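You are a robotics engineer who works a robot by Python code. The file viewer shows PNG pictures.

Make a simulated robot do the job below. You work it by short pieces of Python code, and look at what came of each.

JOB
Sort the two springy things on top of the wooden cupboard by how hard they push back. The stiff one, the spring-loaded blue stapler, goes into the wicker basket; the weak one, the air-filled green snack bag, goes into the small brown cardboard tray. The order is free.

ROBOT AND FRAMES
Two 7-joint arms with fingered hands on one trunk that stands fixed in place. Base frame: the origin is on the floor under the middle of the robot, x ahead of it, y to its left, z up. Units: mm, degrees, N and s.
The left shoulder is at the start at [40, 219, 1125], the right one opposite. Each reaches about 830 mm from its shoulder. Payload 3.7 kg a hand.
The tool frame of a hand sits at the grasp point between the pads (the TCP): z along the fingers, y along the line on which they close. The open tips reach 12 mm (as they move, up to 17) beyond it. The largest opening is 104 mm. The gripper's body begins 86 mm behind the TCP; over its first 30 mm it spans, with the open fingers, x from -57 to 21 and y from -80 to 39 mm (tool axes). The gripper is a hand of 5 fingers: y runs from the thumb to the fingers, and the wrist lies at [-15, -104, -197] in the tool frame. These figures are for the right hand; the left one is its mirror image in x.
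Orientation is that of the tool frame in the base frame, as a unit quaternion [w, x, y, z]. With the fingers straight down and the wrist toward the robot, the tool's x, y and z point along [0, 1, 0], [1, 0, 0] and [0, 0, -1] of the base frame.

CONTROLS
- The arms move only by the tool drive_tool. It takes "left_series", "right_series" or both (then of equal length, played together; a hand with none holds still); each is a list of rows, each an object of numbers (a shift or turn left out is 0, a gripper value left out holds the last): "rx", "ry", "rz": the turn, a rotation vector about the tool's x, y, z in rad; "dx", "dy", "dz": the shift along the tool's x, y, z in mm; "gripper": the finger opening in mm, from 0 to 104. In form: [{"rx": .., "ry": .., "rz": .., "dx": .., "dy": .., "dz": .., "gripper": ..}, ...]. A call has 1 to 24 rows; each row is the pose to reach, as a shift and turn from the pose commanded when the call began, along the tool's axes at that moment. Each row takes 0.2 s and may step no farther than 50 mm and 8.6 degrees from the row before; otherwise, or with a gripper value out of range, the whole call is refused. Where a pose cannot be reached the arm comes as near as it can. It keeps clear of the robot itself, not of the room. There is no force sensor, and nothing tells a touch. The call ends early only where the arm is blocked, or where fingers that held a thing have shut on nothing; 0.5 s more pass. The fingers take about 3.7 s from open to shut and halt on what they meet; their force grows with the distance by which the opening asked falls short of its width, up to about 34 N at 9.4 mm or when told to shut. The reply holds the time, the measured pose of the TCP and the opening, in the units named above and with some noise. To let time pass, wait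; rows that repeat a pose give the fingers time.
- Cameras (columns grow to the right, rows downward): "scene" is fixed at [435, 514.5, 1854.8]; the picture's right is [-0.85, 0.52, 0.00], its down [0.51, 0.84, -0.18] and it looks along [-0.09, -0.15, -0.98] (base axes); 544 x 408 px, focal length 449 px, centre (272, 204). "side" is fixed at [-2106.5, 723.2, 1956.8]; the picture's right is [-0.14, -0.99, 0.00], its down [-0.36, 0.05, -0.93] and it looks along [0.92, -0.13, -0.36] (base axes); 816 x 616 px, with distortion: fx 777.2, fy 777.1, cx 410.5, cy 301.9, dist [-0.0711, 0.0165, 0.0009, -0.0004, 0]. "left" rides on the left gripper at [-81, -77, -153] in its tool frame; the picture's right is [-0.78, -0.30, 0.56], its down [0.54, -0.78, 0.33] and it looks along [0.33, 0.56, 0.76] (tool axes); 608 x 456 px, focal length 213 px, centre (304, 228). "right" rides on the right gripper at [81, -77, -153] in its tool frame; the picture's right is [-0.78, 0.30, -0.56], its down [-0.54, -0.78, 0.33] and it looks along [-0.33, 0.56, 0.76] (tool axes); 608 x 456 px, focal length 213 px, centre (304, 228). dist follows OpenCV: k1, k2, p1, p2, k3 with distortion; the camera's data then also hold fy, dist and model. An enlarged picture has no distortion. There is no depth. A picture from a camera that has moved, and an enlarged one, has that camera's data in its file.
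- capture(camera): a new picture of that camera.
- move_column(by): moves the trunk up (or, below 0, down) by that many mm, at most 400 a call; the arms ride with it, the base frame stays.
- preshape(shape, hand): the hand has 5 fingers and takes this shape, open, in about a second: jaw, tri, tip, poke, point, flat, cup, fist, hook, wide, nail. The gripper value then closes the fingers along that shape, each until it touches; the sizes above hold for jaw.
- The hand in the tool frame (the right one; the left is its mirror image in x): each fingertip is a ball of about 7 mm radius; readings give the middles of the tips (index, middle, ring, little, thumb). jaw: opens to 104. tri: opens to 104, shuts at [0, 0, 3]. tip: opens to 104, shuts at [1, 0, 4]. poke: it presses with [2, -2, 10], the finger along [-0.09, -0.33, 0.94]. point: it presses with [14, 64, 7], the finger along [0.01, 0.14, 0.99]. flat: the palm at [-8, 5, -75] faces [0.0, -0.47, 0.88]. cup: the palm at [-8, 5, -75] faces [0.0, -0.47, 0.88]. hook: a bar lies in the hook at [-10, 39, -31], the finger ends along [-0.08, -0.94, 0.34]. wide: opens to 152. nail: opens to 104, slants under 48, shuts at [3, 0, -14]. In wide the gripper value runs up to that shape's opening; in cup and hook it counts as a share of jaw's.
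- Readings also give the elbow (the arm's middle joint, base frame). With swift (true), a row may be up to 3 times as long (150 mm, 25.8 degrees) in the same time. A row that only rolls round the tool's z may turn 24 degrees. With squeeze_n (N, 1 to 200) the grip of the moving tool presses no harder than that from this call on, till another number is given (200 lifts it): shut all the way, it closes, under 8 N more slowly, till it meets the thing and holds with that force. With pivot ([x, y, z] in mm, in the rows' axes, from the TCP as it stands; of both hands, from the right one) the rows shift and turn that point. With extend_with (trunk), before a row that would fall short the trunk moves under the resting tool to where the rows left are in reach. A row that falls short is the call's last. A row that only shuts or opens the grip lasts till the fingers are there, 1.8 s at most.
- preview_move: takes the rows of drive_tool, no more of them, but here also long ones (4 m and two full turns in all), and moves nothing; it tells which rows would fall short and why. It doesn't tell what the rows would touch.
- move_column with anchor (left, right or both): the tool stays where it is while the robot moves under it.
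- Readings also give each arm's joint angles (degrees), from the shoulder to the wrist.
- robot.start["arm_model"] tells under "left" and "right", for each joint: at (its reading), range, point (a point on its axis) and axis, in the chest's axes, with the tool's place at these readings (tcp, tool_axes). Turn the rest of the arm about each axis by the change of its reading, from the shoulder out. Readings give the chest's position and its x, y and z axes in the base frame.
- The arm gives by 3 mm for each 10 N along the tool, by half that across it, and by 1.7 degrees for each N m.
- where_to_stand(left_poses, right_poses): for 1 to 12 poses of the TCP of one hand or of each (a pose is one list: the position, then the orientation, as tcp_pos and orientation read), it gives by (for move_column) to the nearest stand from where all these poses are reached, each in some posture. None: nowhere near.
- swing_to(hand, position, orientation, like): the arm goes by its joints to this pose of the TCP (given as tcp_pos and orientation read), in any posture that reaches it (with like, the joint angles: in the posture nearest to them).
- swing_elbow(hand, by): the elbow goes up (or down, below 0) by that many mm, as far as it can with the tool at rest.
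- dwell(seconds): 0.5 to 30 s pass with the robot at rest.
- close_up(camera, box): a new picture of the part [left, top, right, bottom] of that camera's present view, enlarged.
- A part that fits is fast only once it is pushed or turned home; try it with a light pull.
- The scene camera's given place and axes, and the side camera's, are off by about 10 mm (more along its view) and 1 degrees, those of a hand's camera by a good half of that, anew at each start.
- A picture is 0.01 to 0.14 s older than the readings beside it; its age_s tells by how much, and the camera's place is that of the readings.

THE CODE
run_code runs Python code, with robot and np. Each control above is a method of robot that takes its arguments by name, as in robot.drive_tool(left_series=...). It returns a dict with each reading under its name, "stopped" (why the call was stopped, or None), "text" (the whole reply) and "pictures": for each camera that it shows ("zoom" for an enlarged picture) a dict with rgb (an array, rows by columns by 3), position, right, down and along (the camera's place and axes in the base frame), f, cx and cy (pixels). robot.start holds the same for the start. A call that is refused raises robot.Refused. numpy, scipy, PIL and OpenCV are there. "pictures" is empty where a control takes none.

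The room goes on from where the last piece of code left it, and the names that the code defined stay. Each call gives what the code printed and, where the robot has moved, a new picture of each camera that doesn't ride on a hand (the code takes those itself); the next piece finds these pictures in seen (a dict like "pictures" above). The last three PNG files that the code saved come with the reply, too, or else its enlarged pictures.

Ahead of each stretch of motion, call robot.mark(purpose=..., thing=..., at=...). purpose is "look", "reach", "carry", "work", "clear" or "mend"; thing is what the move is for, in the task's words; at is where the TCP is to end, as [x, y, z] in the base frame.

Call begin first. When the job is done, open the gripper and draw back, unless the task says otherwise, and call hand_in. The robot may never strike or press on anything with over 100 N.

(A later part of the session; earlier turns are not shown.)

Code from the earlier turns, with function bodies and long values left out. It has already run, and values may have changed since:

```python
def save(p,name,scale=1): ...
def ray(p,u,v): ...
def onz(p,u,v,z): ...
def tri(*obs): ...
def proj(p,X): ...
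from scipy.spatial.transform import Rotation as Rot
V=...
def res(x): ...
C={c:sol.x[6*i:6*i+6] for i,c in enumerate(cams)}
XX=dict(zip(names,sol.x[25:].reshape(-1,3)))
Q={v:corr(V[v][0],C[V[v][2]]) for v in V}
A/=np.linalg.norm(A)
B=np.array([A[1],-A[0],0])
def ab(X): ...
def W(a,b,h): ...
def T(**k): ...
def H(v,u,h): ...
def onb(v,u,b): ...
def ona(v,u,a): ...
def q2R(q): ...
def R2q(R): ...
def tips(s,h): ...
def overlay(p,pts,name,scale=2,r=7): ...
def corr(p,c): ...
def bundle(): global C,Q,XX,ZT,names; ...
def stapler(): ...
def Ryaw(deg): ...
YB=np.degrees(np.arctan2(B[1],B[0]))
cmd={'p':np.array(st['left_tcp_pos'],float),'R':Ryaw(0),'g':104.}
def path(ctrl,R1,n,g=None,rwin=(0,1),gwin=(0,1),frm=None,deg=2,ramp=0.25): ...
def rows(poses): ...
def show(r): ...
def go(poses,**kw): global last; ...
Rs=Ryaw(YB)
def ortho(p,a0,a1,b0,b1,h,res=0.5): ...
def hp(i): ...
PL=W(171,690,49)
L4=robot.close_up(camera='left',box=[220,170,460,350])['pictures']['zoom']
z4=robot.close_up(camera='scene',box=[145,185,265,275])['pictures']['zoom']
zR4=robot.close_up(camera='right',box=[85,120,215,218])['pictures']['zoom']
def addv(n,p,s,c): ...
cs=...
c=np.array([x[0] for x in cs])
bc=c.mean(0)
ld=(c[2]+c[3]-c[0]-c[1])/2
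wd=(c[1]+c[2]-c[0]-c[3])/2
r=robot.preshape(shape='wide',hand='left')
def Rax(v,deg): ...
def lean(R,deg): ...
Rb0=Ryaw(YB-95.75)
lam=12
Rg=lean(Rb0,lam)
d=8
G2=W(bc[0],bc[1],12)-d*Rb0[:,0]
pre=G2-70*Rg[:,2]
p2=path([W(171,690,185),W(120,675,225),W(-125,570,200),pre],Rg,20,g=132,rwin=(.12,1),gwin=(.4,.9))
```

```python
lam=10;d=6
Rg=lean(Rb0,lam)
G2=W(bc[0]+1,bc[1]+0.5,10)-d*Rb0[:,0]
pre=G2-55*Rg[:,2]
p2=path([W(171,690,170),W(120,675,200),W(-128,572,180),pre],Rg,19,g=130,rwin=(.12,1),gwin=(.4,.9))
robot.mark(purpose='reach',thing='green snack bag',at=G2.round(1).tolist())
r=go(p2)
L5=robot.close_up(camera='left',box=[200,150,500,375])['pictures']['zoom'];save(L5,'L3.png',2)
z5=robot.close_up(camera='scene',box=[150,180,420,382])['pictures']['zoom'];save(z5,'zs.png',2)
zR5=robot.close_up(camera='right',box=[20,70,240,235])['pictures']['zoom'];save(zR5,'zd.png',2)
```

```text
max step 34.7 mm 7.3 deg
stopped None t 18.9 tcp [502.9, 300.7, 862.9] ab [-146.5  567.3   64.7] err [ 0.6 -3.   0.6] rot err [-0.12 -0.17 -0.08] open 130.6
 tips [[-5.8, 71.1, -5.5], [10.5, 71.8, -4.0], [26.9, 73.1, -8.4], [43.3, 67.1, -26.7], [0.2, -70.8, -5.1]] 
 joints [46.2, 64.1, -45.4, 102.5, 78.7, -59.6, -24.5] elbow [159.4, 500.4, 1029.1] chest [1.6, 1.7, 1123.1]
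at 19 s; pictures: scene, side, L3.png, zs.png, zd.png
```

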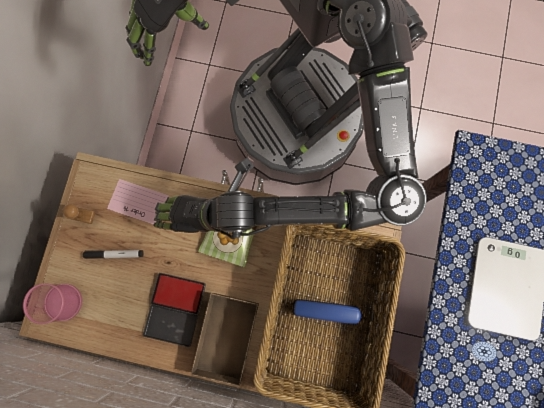

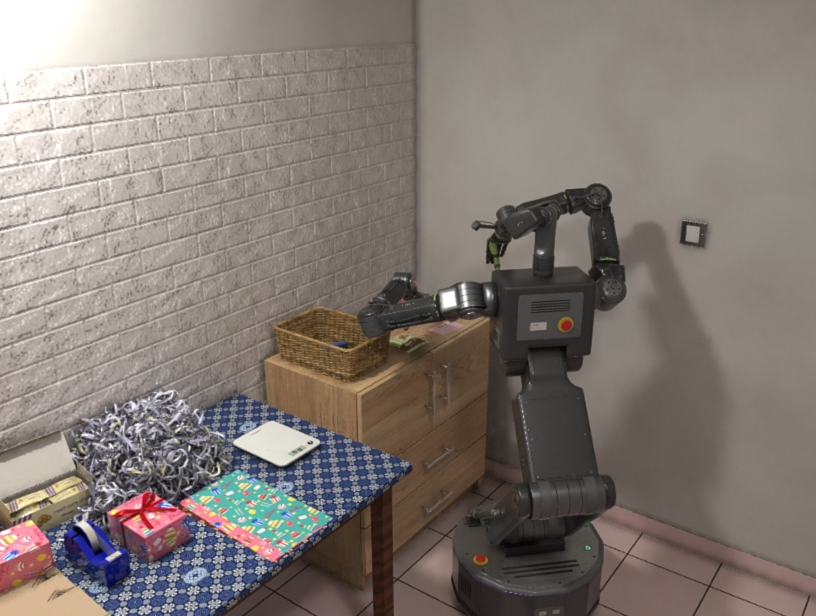

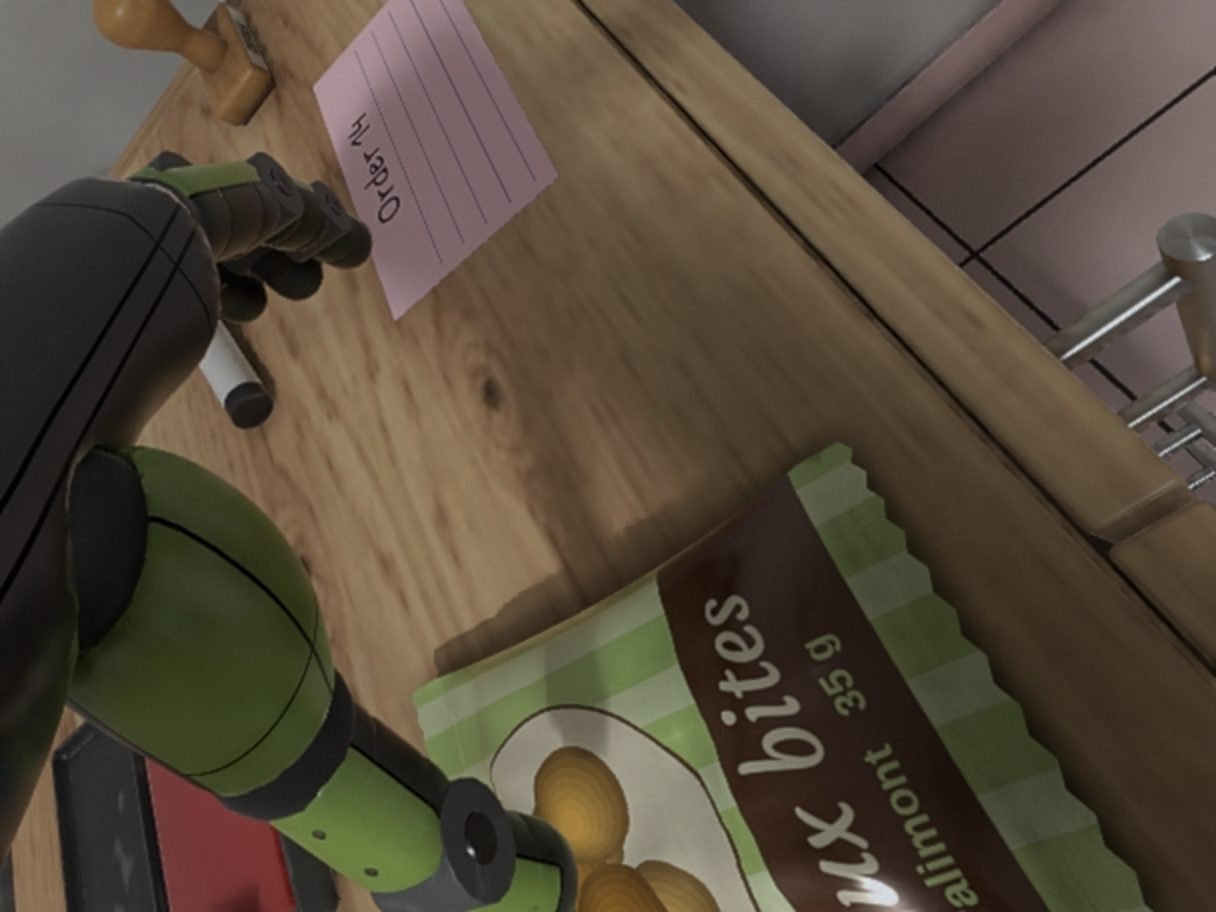

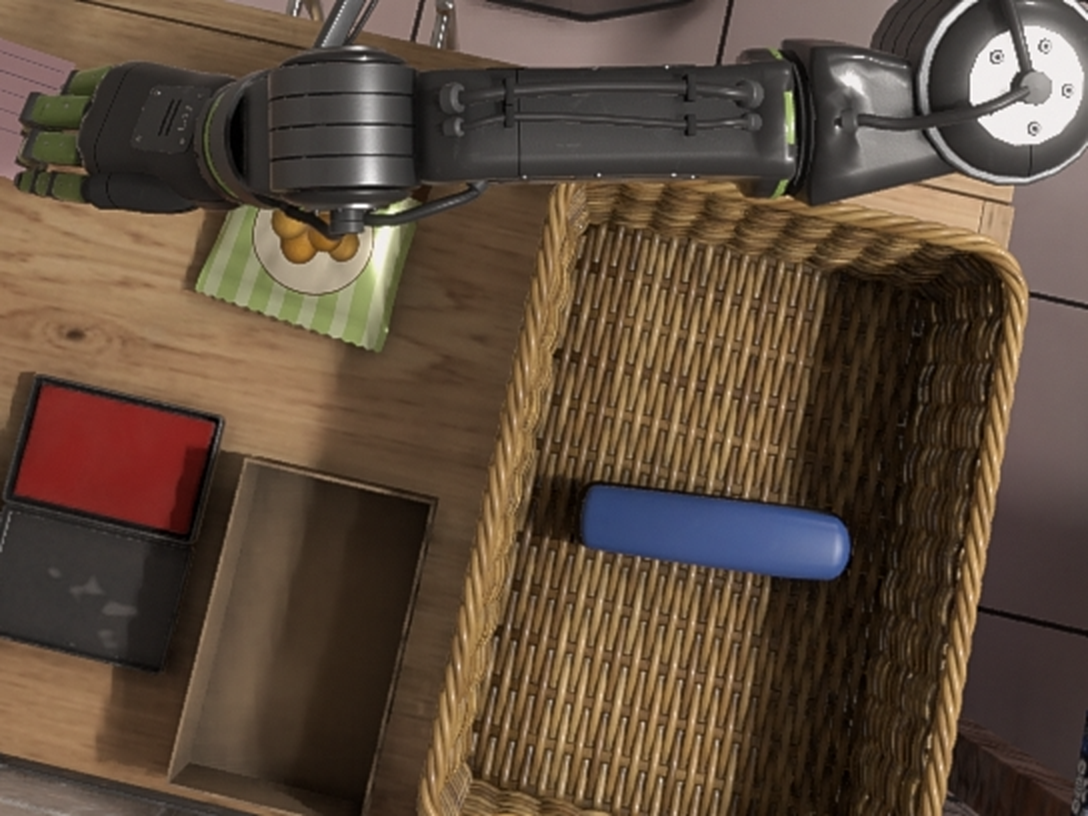

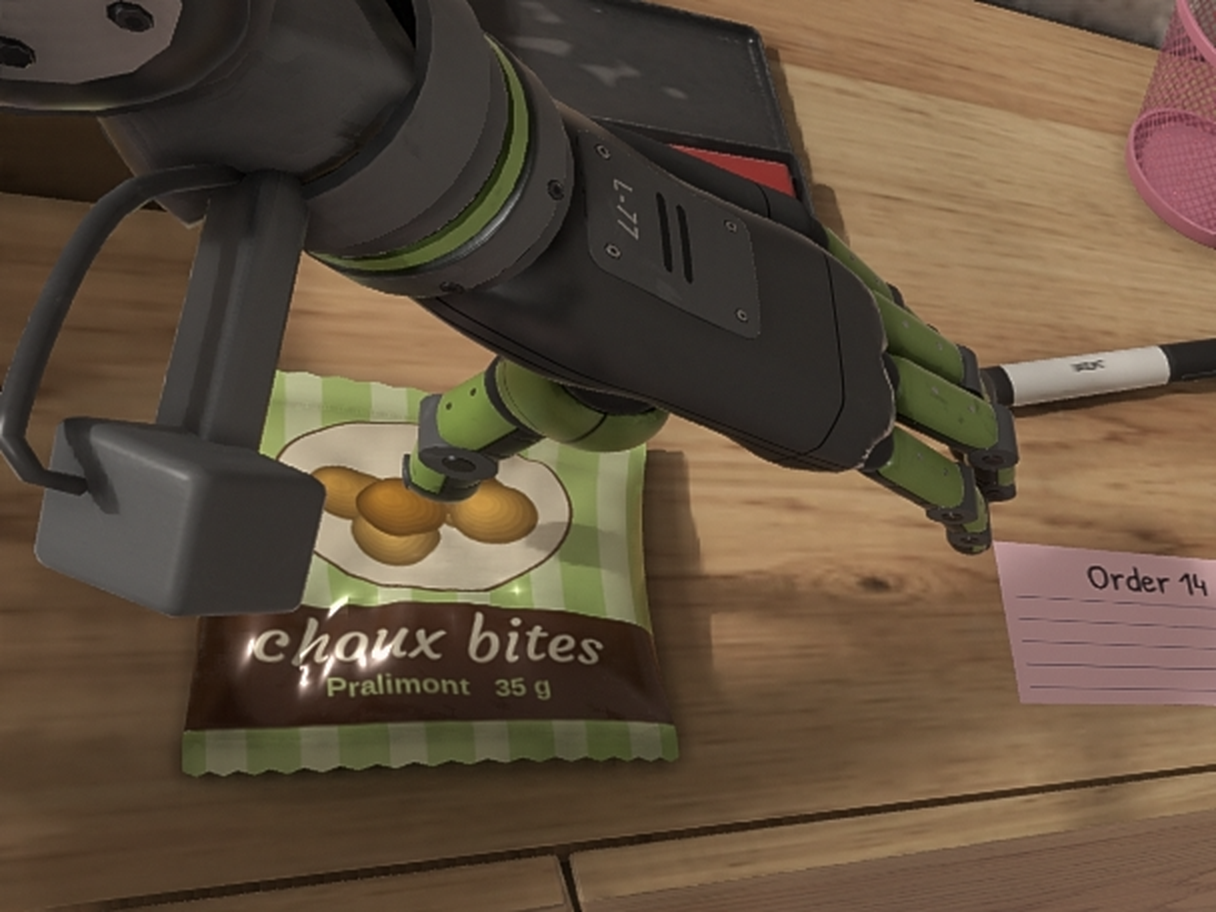

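```python
addv('z5',z5,2,'S');addv('zR5',zR5,2,'R');addv('L5',L5,2,'L')
print('FR',T(zR5=(679,757),L5=(850,446)),H('zR5',(679,757),18.3),H('L5',(850,446),18.3))
print('FL',H('zR5',(181,772),14.7))
print('BL',H('z5',(381,352),19))
print('BR',T(z5=(195,289),L5=(415,690)),H('z5',(195,289),14))
print('P1',H('L5',(557,176),0),ab(XX['P1']),'P2',H('L5',(395,320),0),ab(XX['P2']),'P4',H('L5',(314,89),0),ab(XX['P4']))
print('tray',[H('z5',u,64) for u in [(244,458),(437,499),(168,780)]])
L6=robot.capture(camera='left')['pictures']['left'];save(L6,'L3.png',2)
z6=robot.close_up(camera='scene',box=[150,180,420,382])['pictures']['zoom']
print('diff',np.abs(z6['rgb'].astype(int)-z5['rgb'])[100:180,90:220].mean())
zd=robot.close_up(camera='side',box=[330,250,490,370])['pictures']['zoom'];save(zd,'zd.png',1.5)
```

```text
FR (array([-118.1,  502.3,   17.1]), [2.0, 2.0]) [-119.4  503.3   18.3] [-116.1  500.8   18.3]
FL [ -7.2 514.3  14.7]
BL [-19.7 645.6  19. ]
BR (array([-131.9,  633.6,   14.4]), [0.3, 0.3]) [-131.7  633.7   14. ]
P1 [-237.5  520.5    0. ] [-235.3  520.1    0. ] P2 [-245.4  596.5    0. ] [-244.   595.3    0.1] P4 [-372.1  582.9    0. ] [-370.9  581.8    0. ]
tray [array([-75.1, 717. ,  64. ]), array([ 30.2, 715.5,  64. ]), array([-74.3, 884.3,  64. ])]
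diff 0.7983653846153846
at 19 s; pictures: L3.png, zd.png
```

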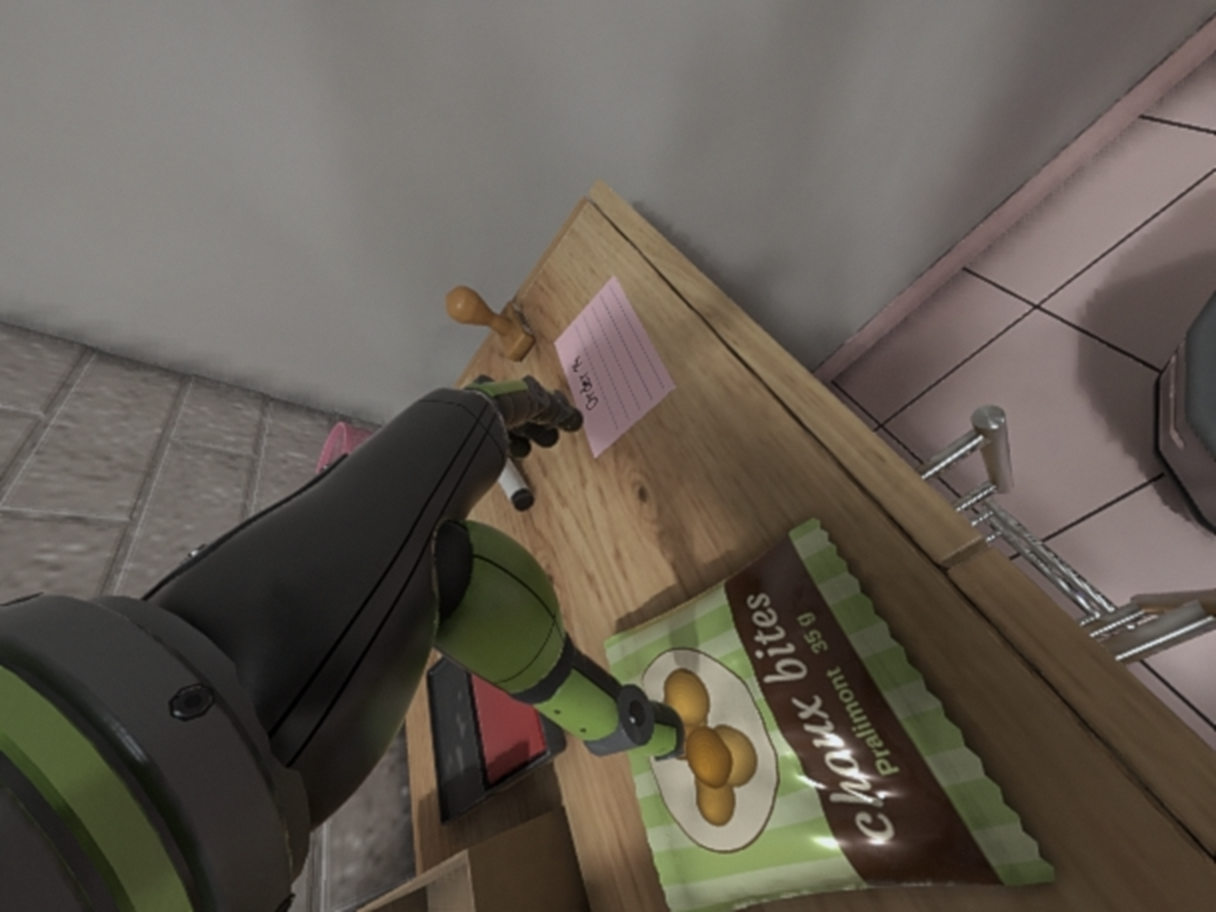

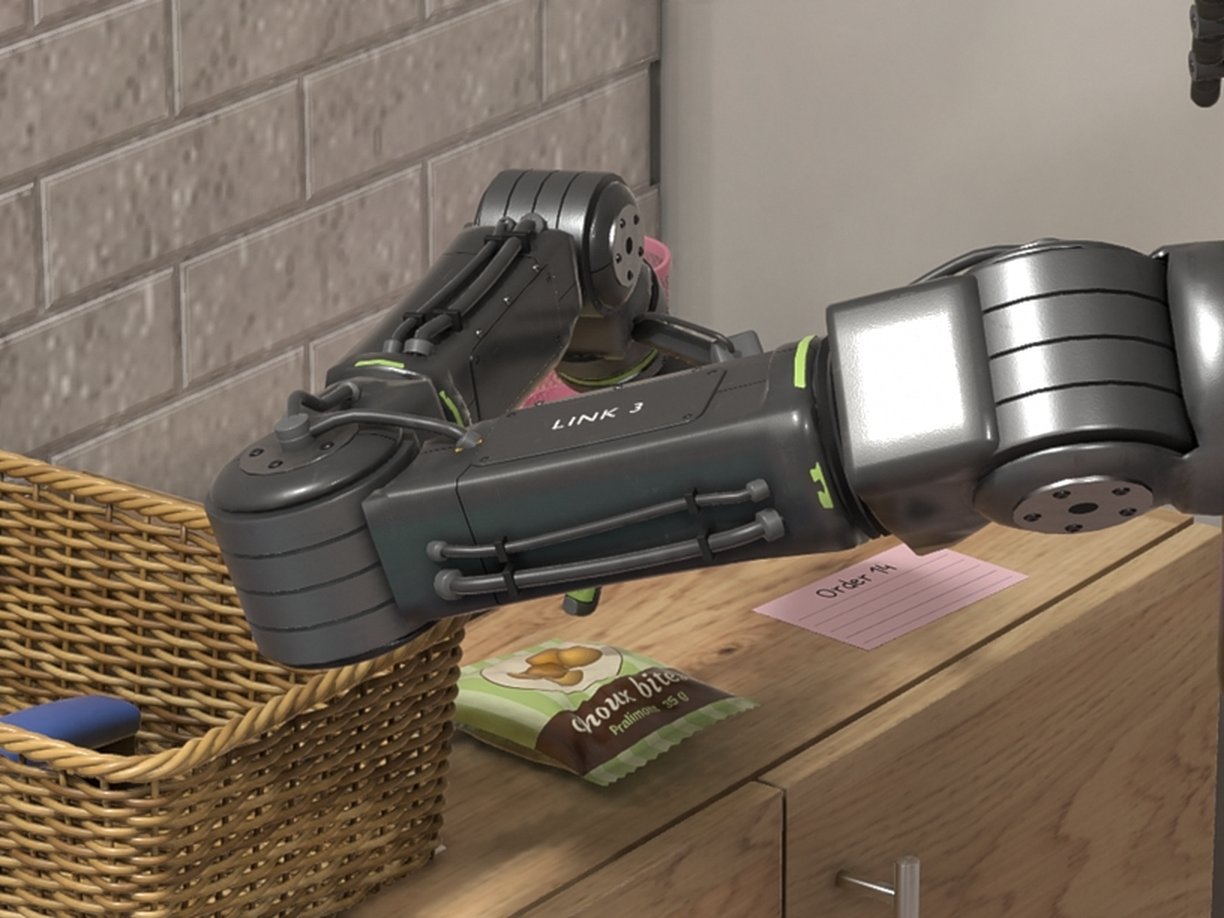

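```python
bc=np.array([-69.1,573.7,16.5])
G2=W(-67.5,575,12)-d*Rb0[:,0]
p3=path([G2-56*Rg[:,2]+14*Rg[:,1],G2-40*Rg[:,2],G2],Rg,9,g=126,gwin=(.7,1))
print([ab(x[0]) for x in p3])
print(robot.preview_move(left_series=rows(p3))['text'])
robot.mark(purpose='reach',thing='green snack bag',at=G2.round(1).tolist())
r=go(p3)
print(np.array([ab(t) for t in tips(r,'left')]))
L7=robot.close_up(camera='left',box=[200,150,520,390])['pictures']['zoom'];save(L7,'L3.png',2)
zd=robot.close_up(camera='side',box=[330,260,490,380])['pictures']['zoom'];save(zd,'zd.png',1.5)
zR7=robot.close_up(camera='right',box=[0,90,180,225])['pictures']['zoom'];save(zR7,'zs.png',2)
```

```text
[array([-138.2,  568. ,   64.4]), array([-126. ,  566. ,   64.8]), array([-109.3,  563.3,   65. ]), array([-92.3, 561. ,  64.3]), array([-75.5, 559.7,  61. ]), array([-68.5, 562.8,  46.4]), array([-67. , 565.9,  29.8]), array([-66.8, 568. ,  17.7]), array([-66.9, 569. ,  12. ])]
max step 17.2 mm 0.0 deg
every row is in reach
left fingertips at the last pose, as now bent (base frame): [[488.0, 297.0, 816.0], [502.0, 307.0, 818.0], [514.0, 315.0, 824.0], [520.0, 327.0, 846.0], [402.0, 410.0, 817.0]]
max step 17.2 mm 0.0 deg
stopped None t 21.2 tcp [448.2, 355.8, 811.0] ab [-68.9 568.1  12.8] err [ 0.7 -2.1  0.8] rot err [-0.23 -0.2  -0.08] open 125.6
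 tips [[-5.8, 68.3, -4.5], [10.2, 70.3, -3.7], [26.8, 71.3, -5.7], [41.9, 64.0, -24.0], [0.1, -67.1, -3.5]] 
 joints [31.8, 77.3, -45.2, 105.7, 87.2, -44.0, -34.3] elbow [97.4, 526.5, 1059.9] chest [1.3, 1.9, 1123.2]
[[-136.2  554.9   16.6]
 [-139.7  570.5   18.5]
 [-142.3  586.3   23.3]
 [-136.1  598.8   43.9]
 [  -2.   574.3   16. ]]
at 21 s; pictures: scene, side, L3.png, zd.png, zs.png
```

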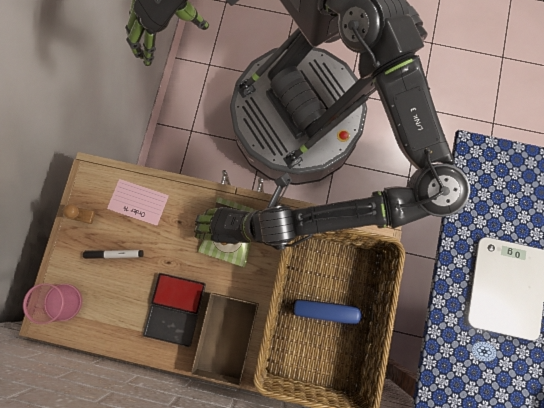

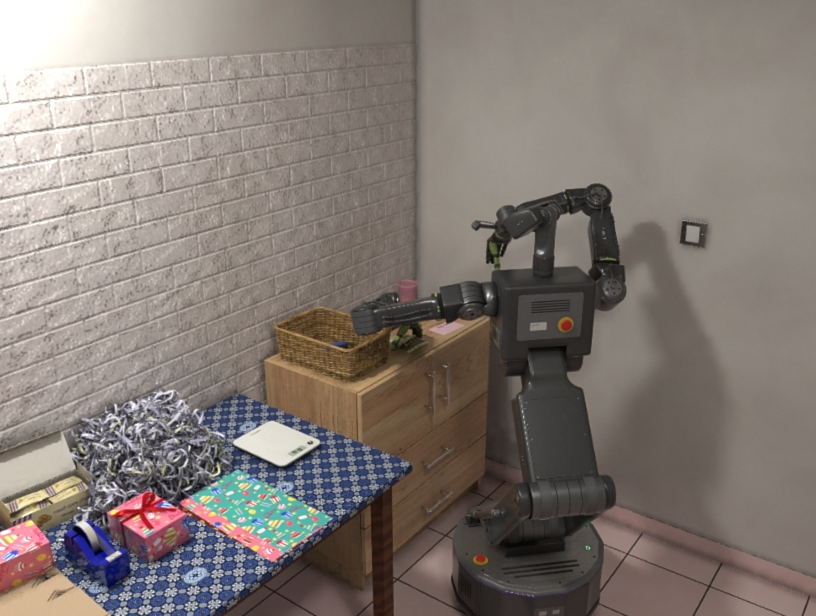

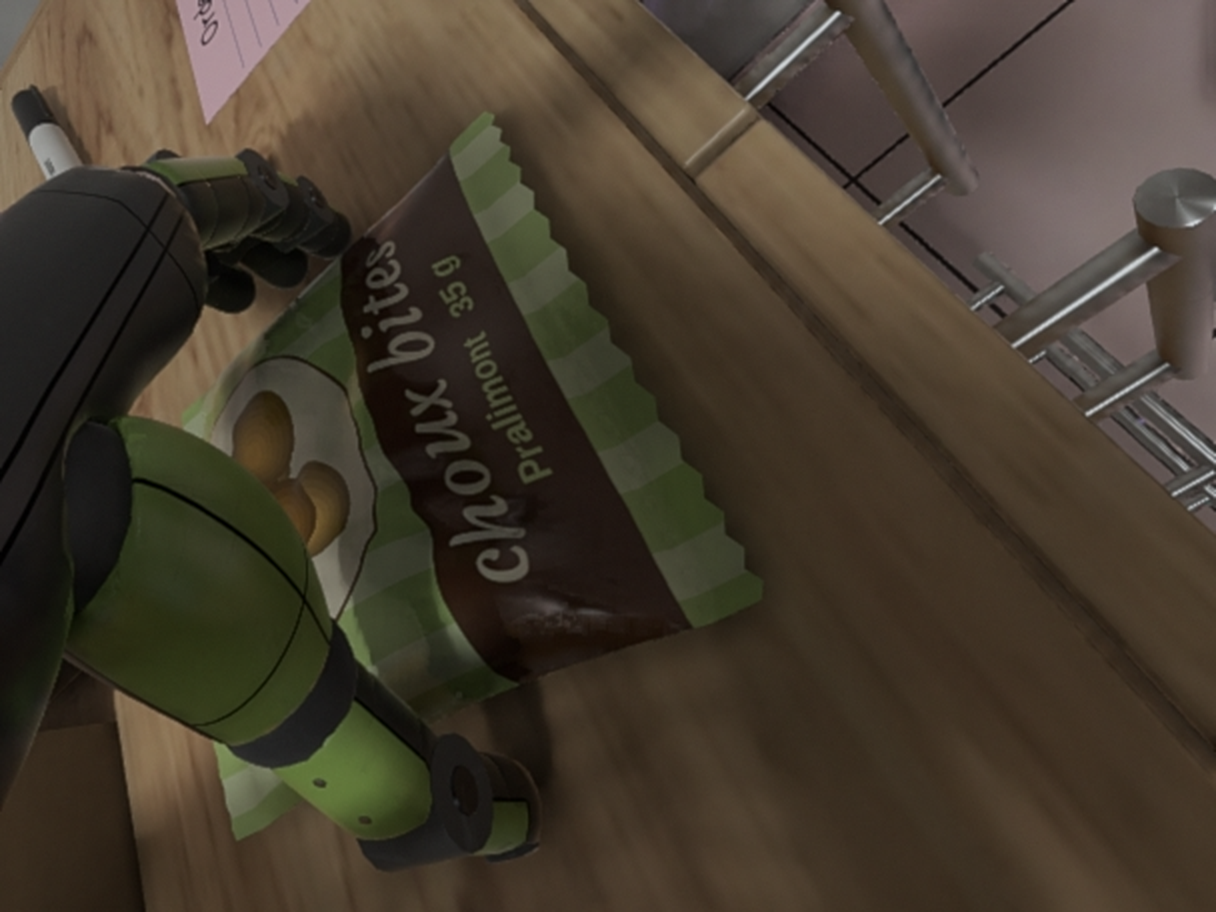

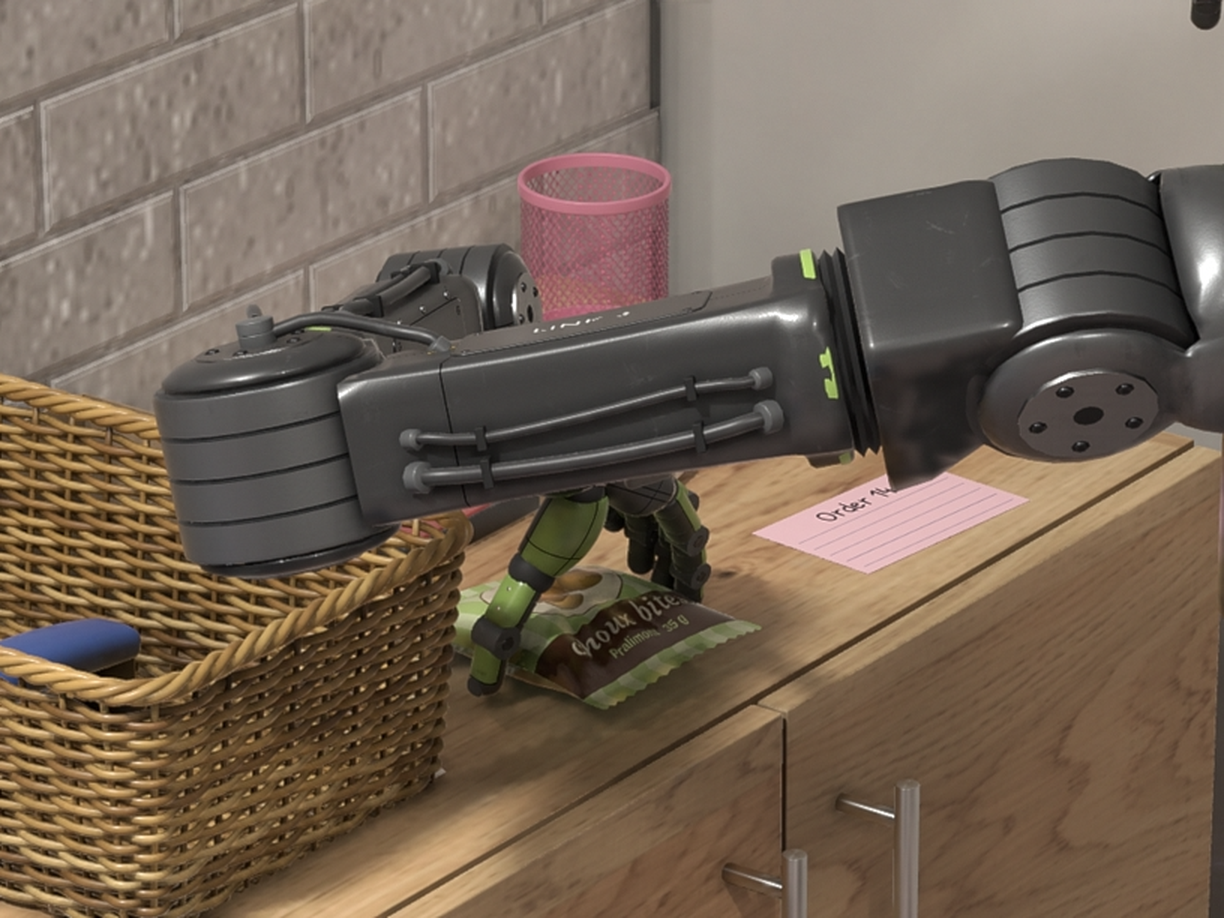

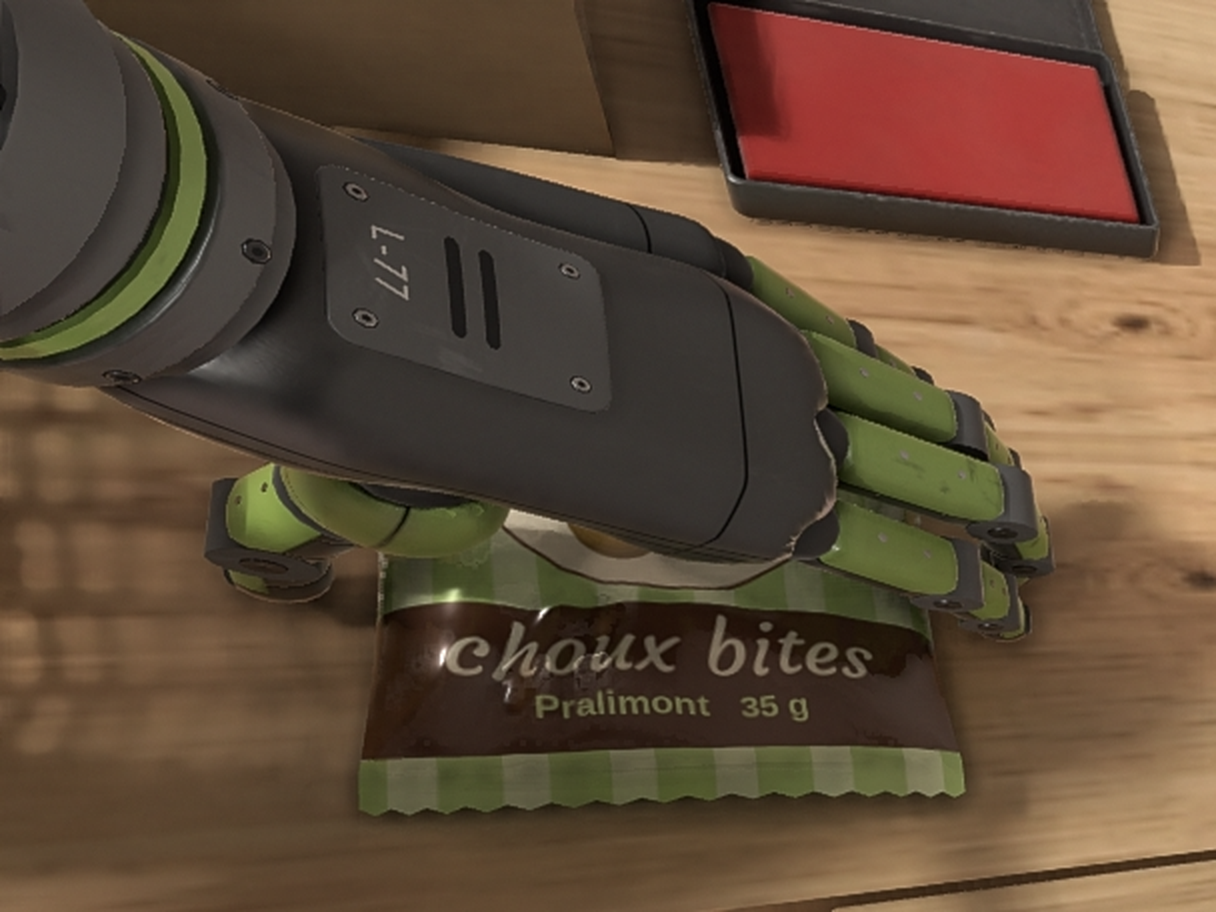

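```python
G2b=G2-np.array([0,0,1.5])
robot.mark(purpose='reach',thing='green snack bag',at=G2b.round(1).tolist())
r=go([(G2b,Rg,120),(G2b,Rg,0)],squeeze_n=8)
print(np.array([ab(t) for t in tips(r,'left')]))
rg=r
L8=robot.close_up(camera='left',box=[200,150,520,390])['pictures']['zoom'];save(L8,'L3.png',2)
zd=robot.close_up(camera='side',box=[330,260,490,380])['pictures']['zoom'];save(zd,'zd.png',1.5)
zR8=robot.close_up(camera='right',box=[0,90,180,225])['pictures']['zoom'];save(zR8,'zs.png',2)
```

```text
max step 1.5 mm 0.0 deg
stopped None t 26.9 tcp [448.6, 356.1, 811.5] ab [-68.9 568.6  13.3] err [ 1.1 -1.8  2.8] rot err [-0.37 -0.14 -0.1 ] open 42.1
 tips [[-4.9, 37.0, 4.1], [11.3, 8.1, 4.8], [28.2, 29.9, 0.9], [43.3, 43.3, -11.8], [-1.4, -36.5, 2.5]] 
 joints [31.7, 77.6, -45.1, 105.7, 87.8, -43.6, -34.6] elbow [96.9, 525.3, 1062.3] chest [0.8, 1.9, 1124.5]
[[-105.4  560.8    8.7]
 [ -78.2  579.7   10.6]
 [-101.5  593.4   17.5]
 [-116.   604.7   32.7]
 [ -32.6  571.3   10.4]]
at 28 s; pictures: scene, side, L3.png, zd.png, zs.png
```

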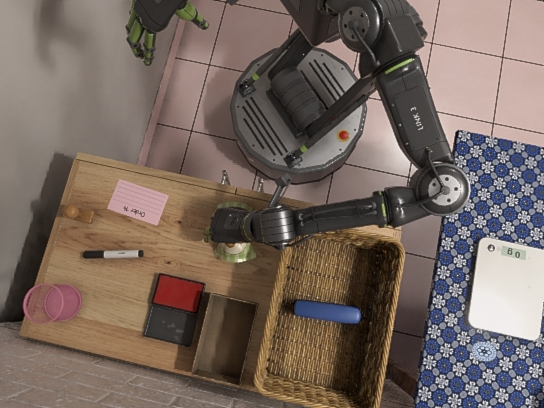

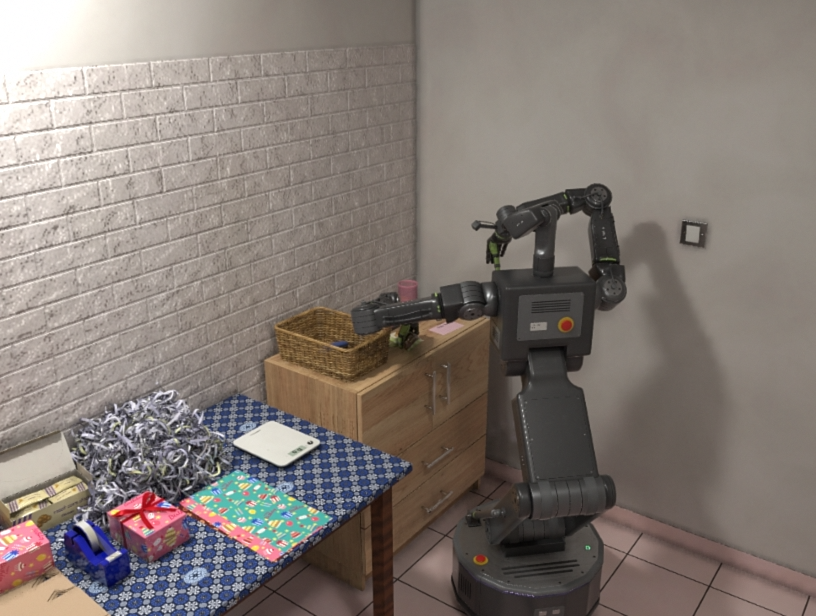

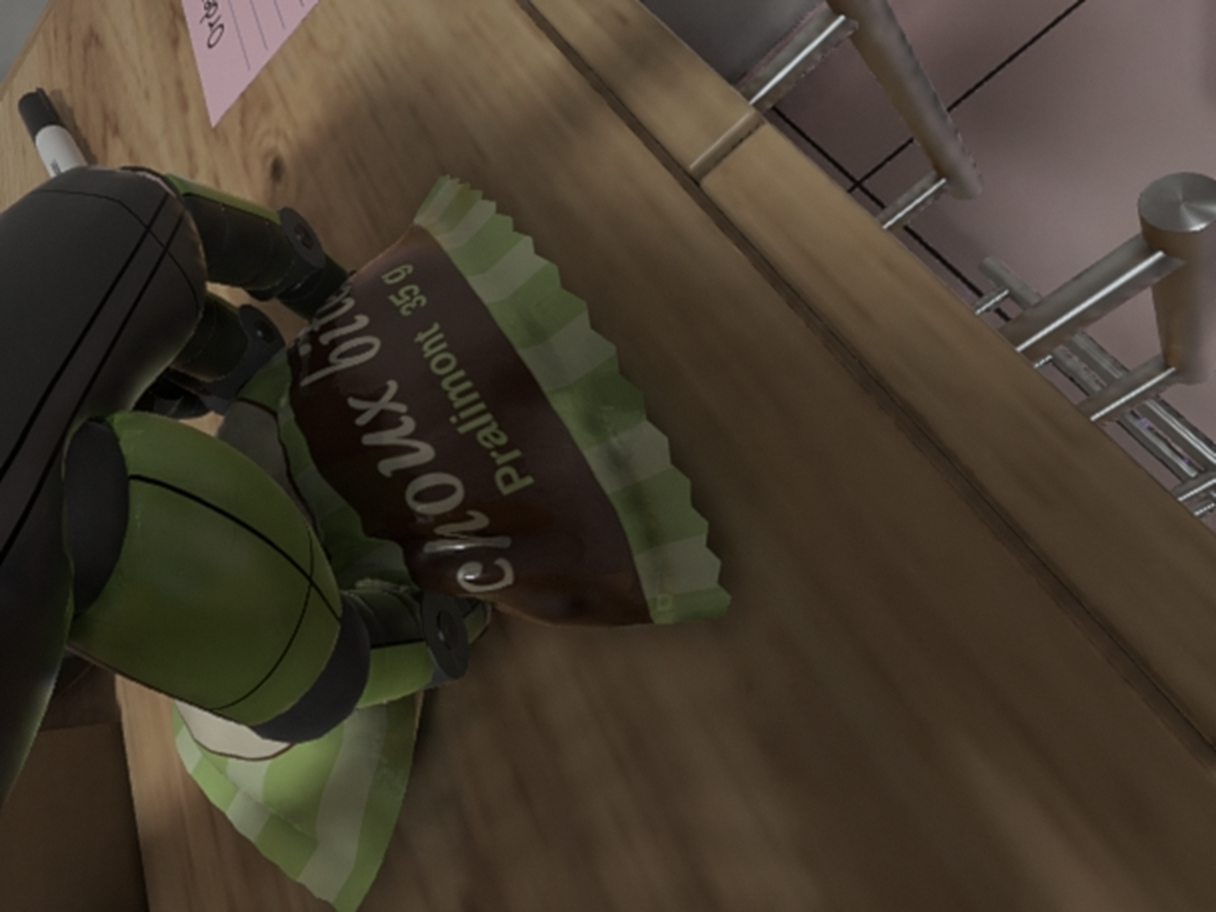

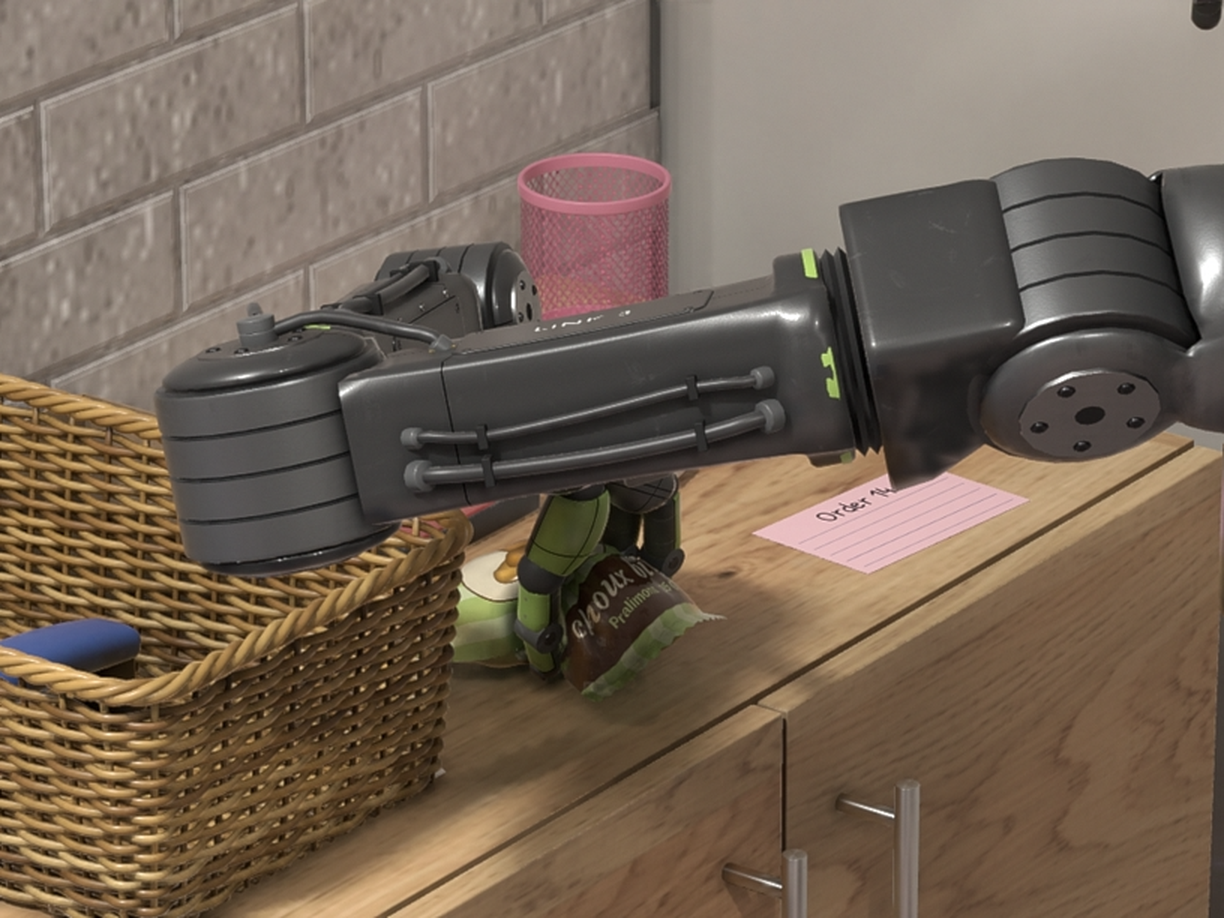

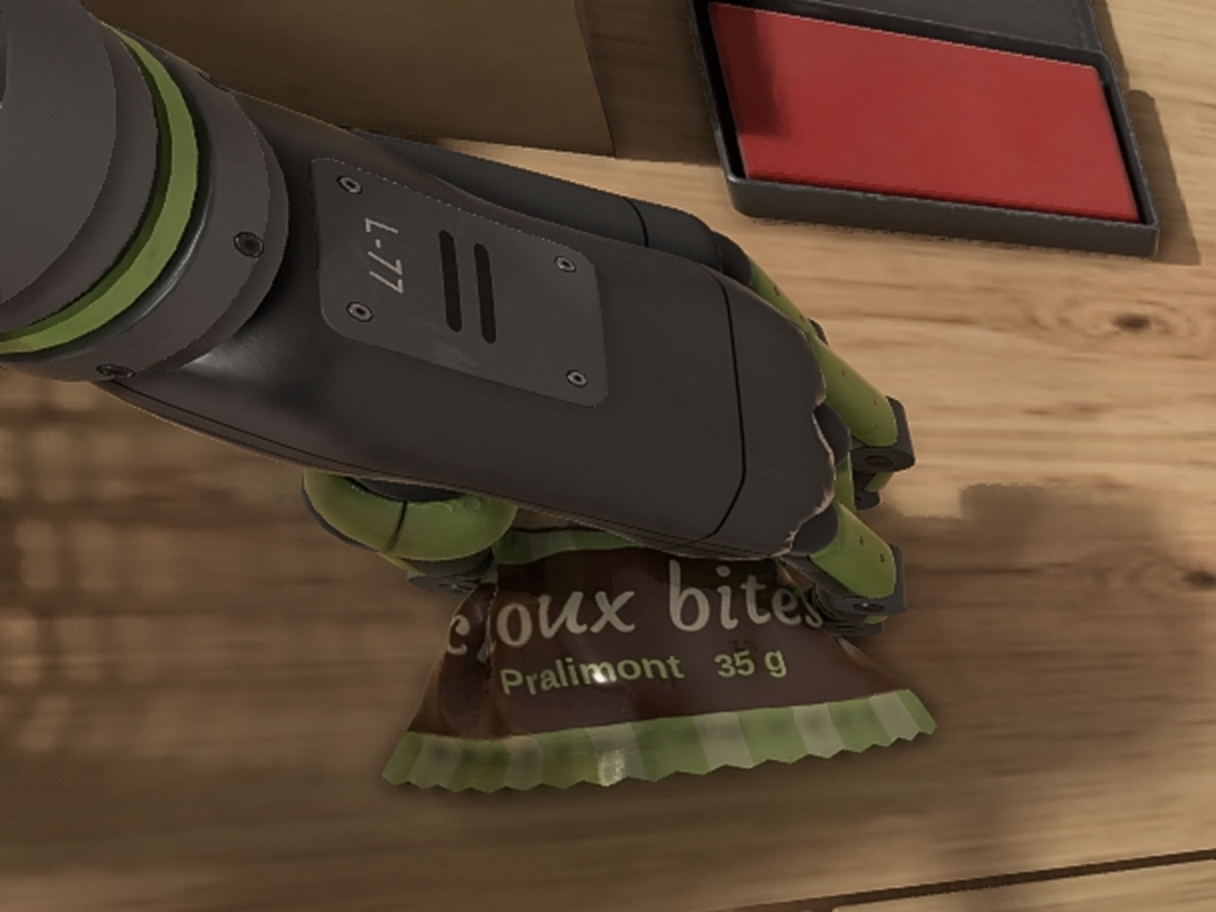

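```python
Rt=lean(Ryaw(YB-90),lam)
T2=W(-13,793,77)
p4=path([G2b+[0,0,95],W(-55,650,128),W(-15,790,124),W(-13,793,105)],Rt,15,rwin=(.3,1))
print([ab(x[0]) for x in p4])
pv=robot.preview_move(left_series=rows(p4+[(T2,Rt,None)]));print(pv['text'])
if pv['text'].startswith('every row'):
    robot.mark(purpose='carry',thing='green snack bag',at=T2.round(1).tolist())
    r=go(p4)
    print(np.array([ab(t) for t in tips(r,'left')]))
    L9=robot.close_up(camera='left',box=[190,150,530,405])['pictures']['zoom'];save(L9,'L3.png',2)
    z9=robot.close_up(camera='scene',box=[150,280,320,408])['pictures']['zoom'];save(z9,'zd.png',2)
    zR9=robot.close_up(camera='right',box=[0,0,160,120])['pictures']['zoom'];save(zR9,'zs.png',2)
```

```text
[array([-66.9, 569.1,  17.6]), array([-66.8, 569.5,  30.9]), array([-66.6, 571.2,  50.2]), array([-65.9, 576. ,  75. ]), array([-64.3, 586.7,  99.5]), array([-61.3, 607.2, 116. ]), array([-56.8, 633.1, 121.8]), array([-51. , 659.3, 124.8]), array([-44.5, 685.4, 126.1]), array([-37.4, 711.4, 126.2]), array([-30. , 737.3, 125.2]), array([-23. , 761.3, 122.4]), array([-17.7, 779.2, 117.7]), array([-14.2, 789.9, 111.1]), array([-13., 793., 105.])]
max step 28.0 mm 0.7 deg
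every row is in reach
left fingertips at the last pose, as now bent (base frame): [[582.0, 531.0, 872.0], [576.0, 560.0, 875.0], [603.0, 556.0, 882.0], [626.0, 551.0, 896.0], [548.0, 571.0, 875.0]]
max step 27.0 mm 0.7 deg
stopped None t 32.2 tcp [568.1, 553.8, 902.8] ab [-15.  793.2 104.6] err [ 1.6 -1.3 -0.4] rot err [ 0.08 -0.03 -0.2 ] open 25.1
 tips [[-5.0, 24.2, 3.2], [11.3, 1.3, 4.2], [26.9, 17.6, 0.1], [43.3, 43.3, -11.8], [-1.3, -27.4, 3.1]] 
 joints [66.6, 55.5, -37.3, 40.1, 87.5, -78.0, -73.1] elbow [219.2, 474.6, 1063.8] chest [2.1, 2.7, 1123.9]
[[-39.3 788.9 100.6]
 [-16.3 805.1 102.5]
 [-32.6 819.8 109.2]
 [-58.2 834.  123.7]
 [ 12.3 792.4 101.4]]
at 33 s; pictures: scene, side, L3.png, zd.png, zs.png
```

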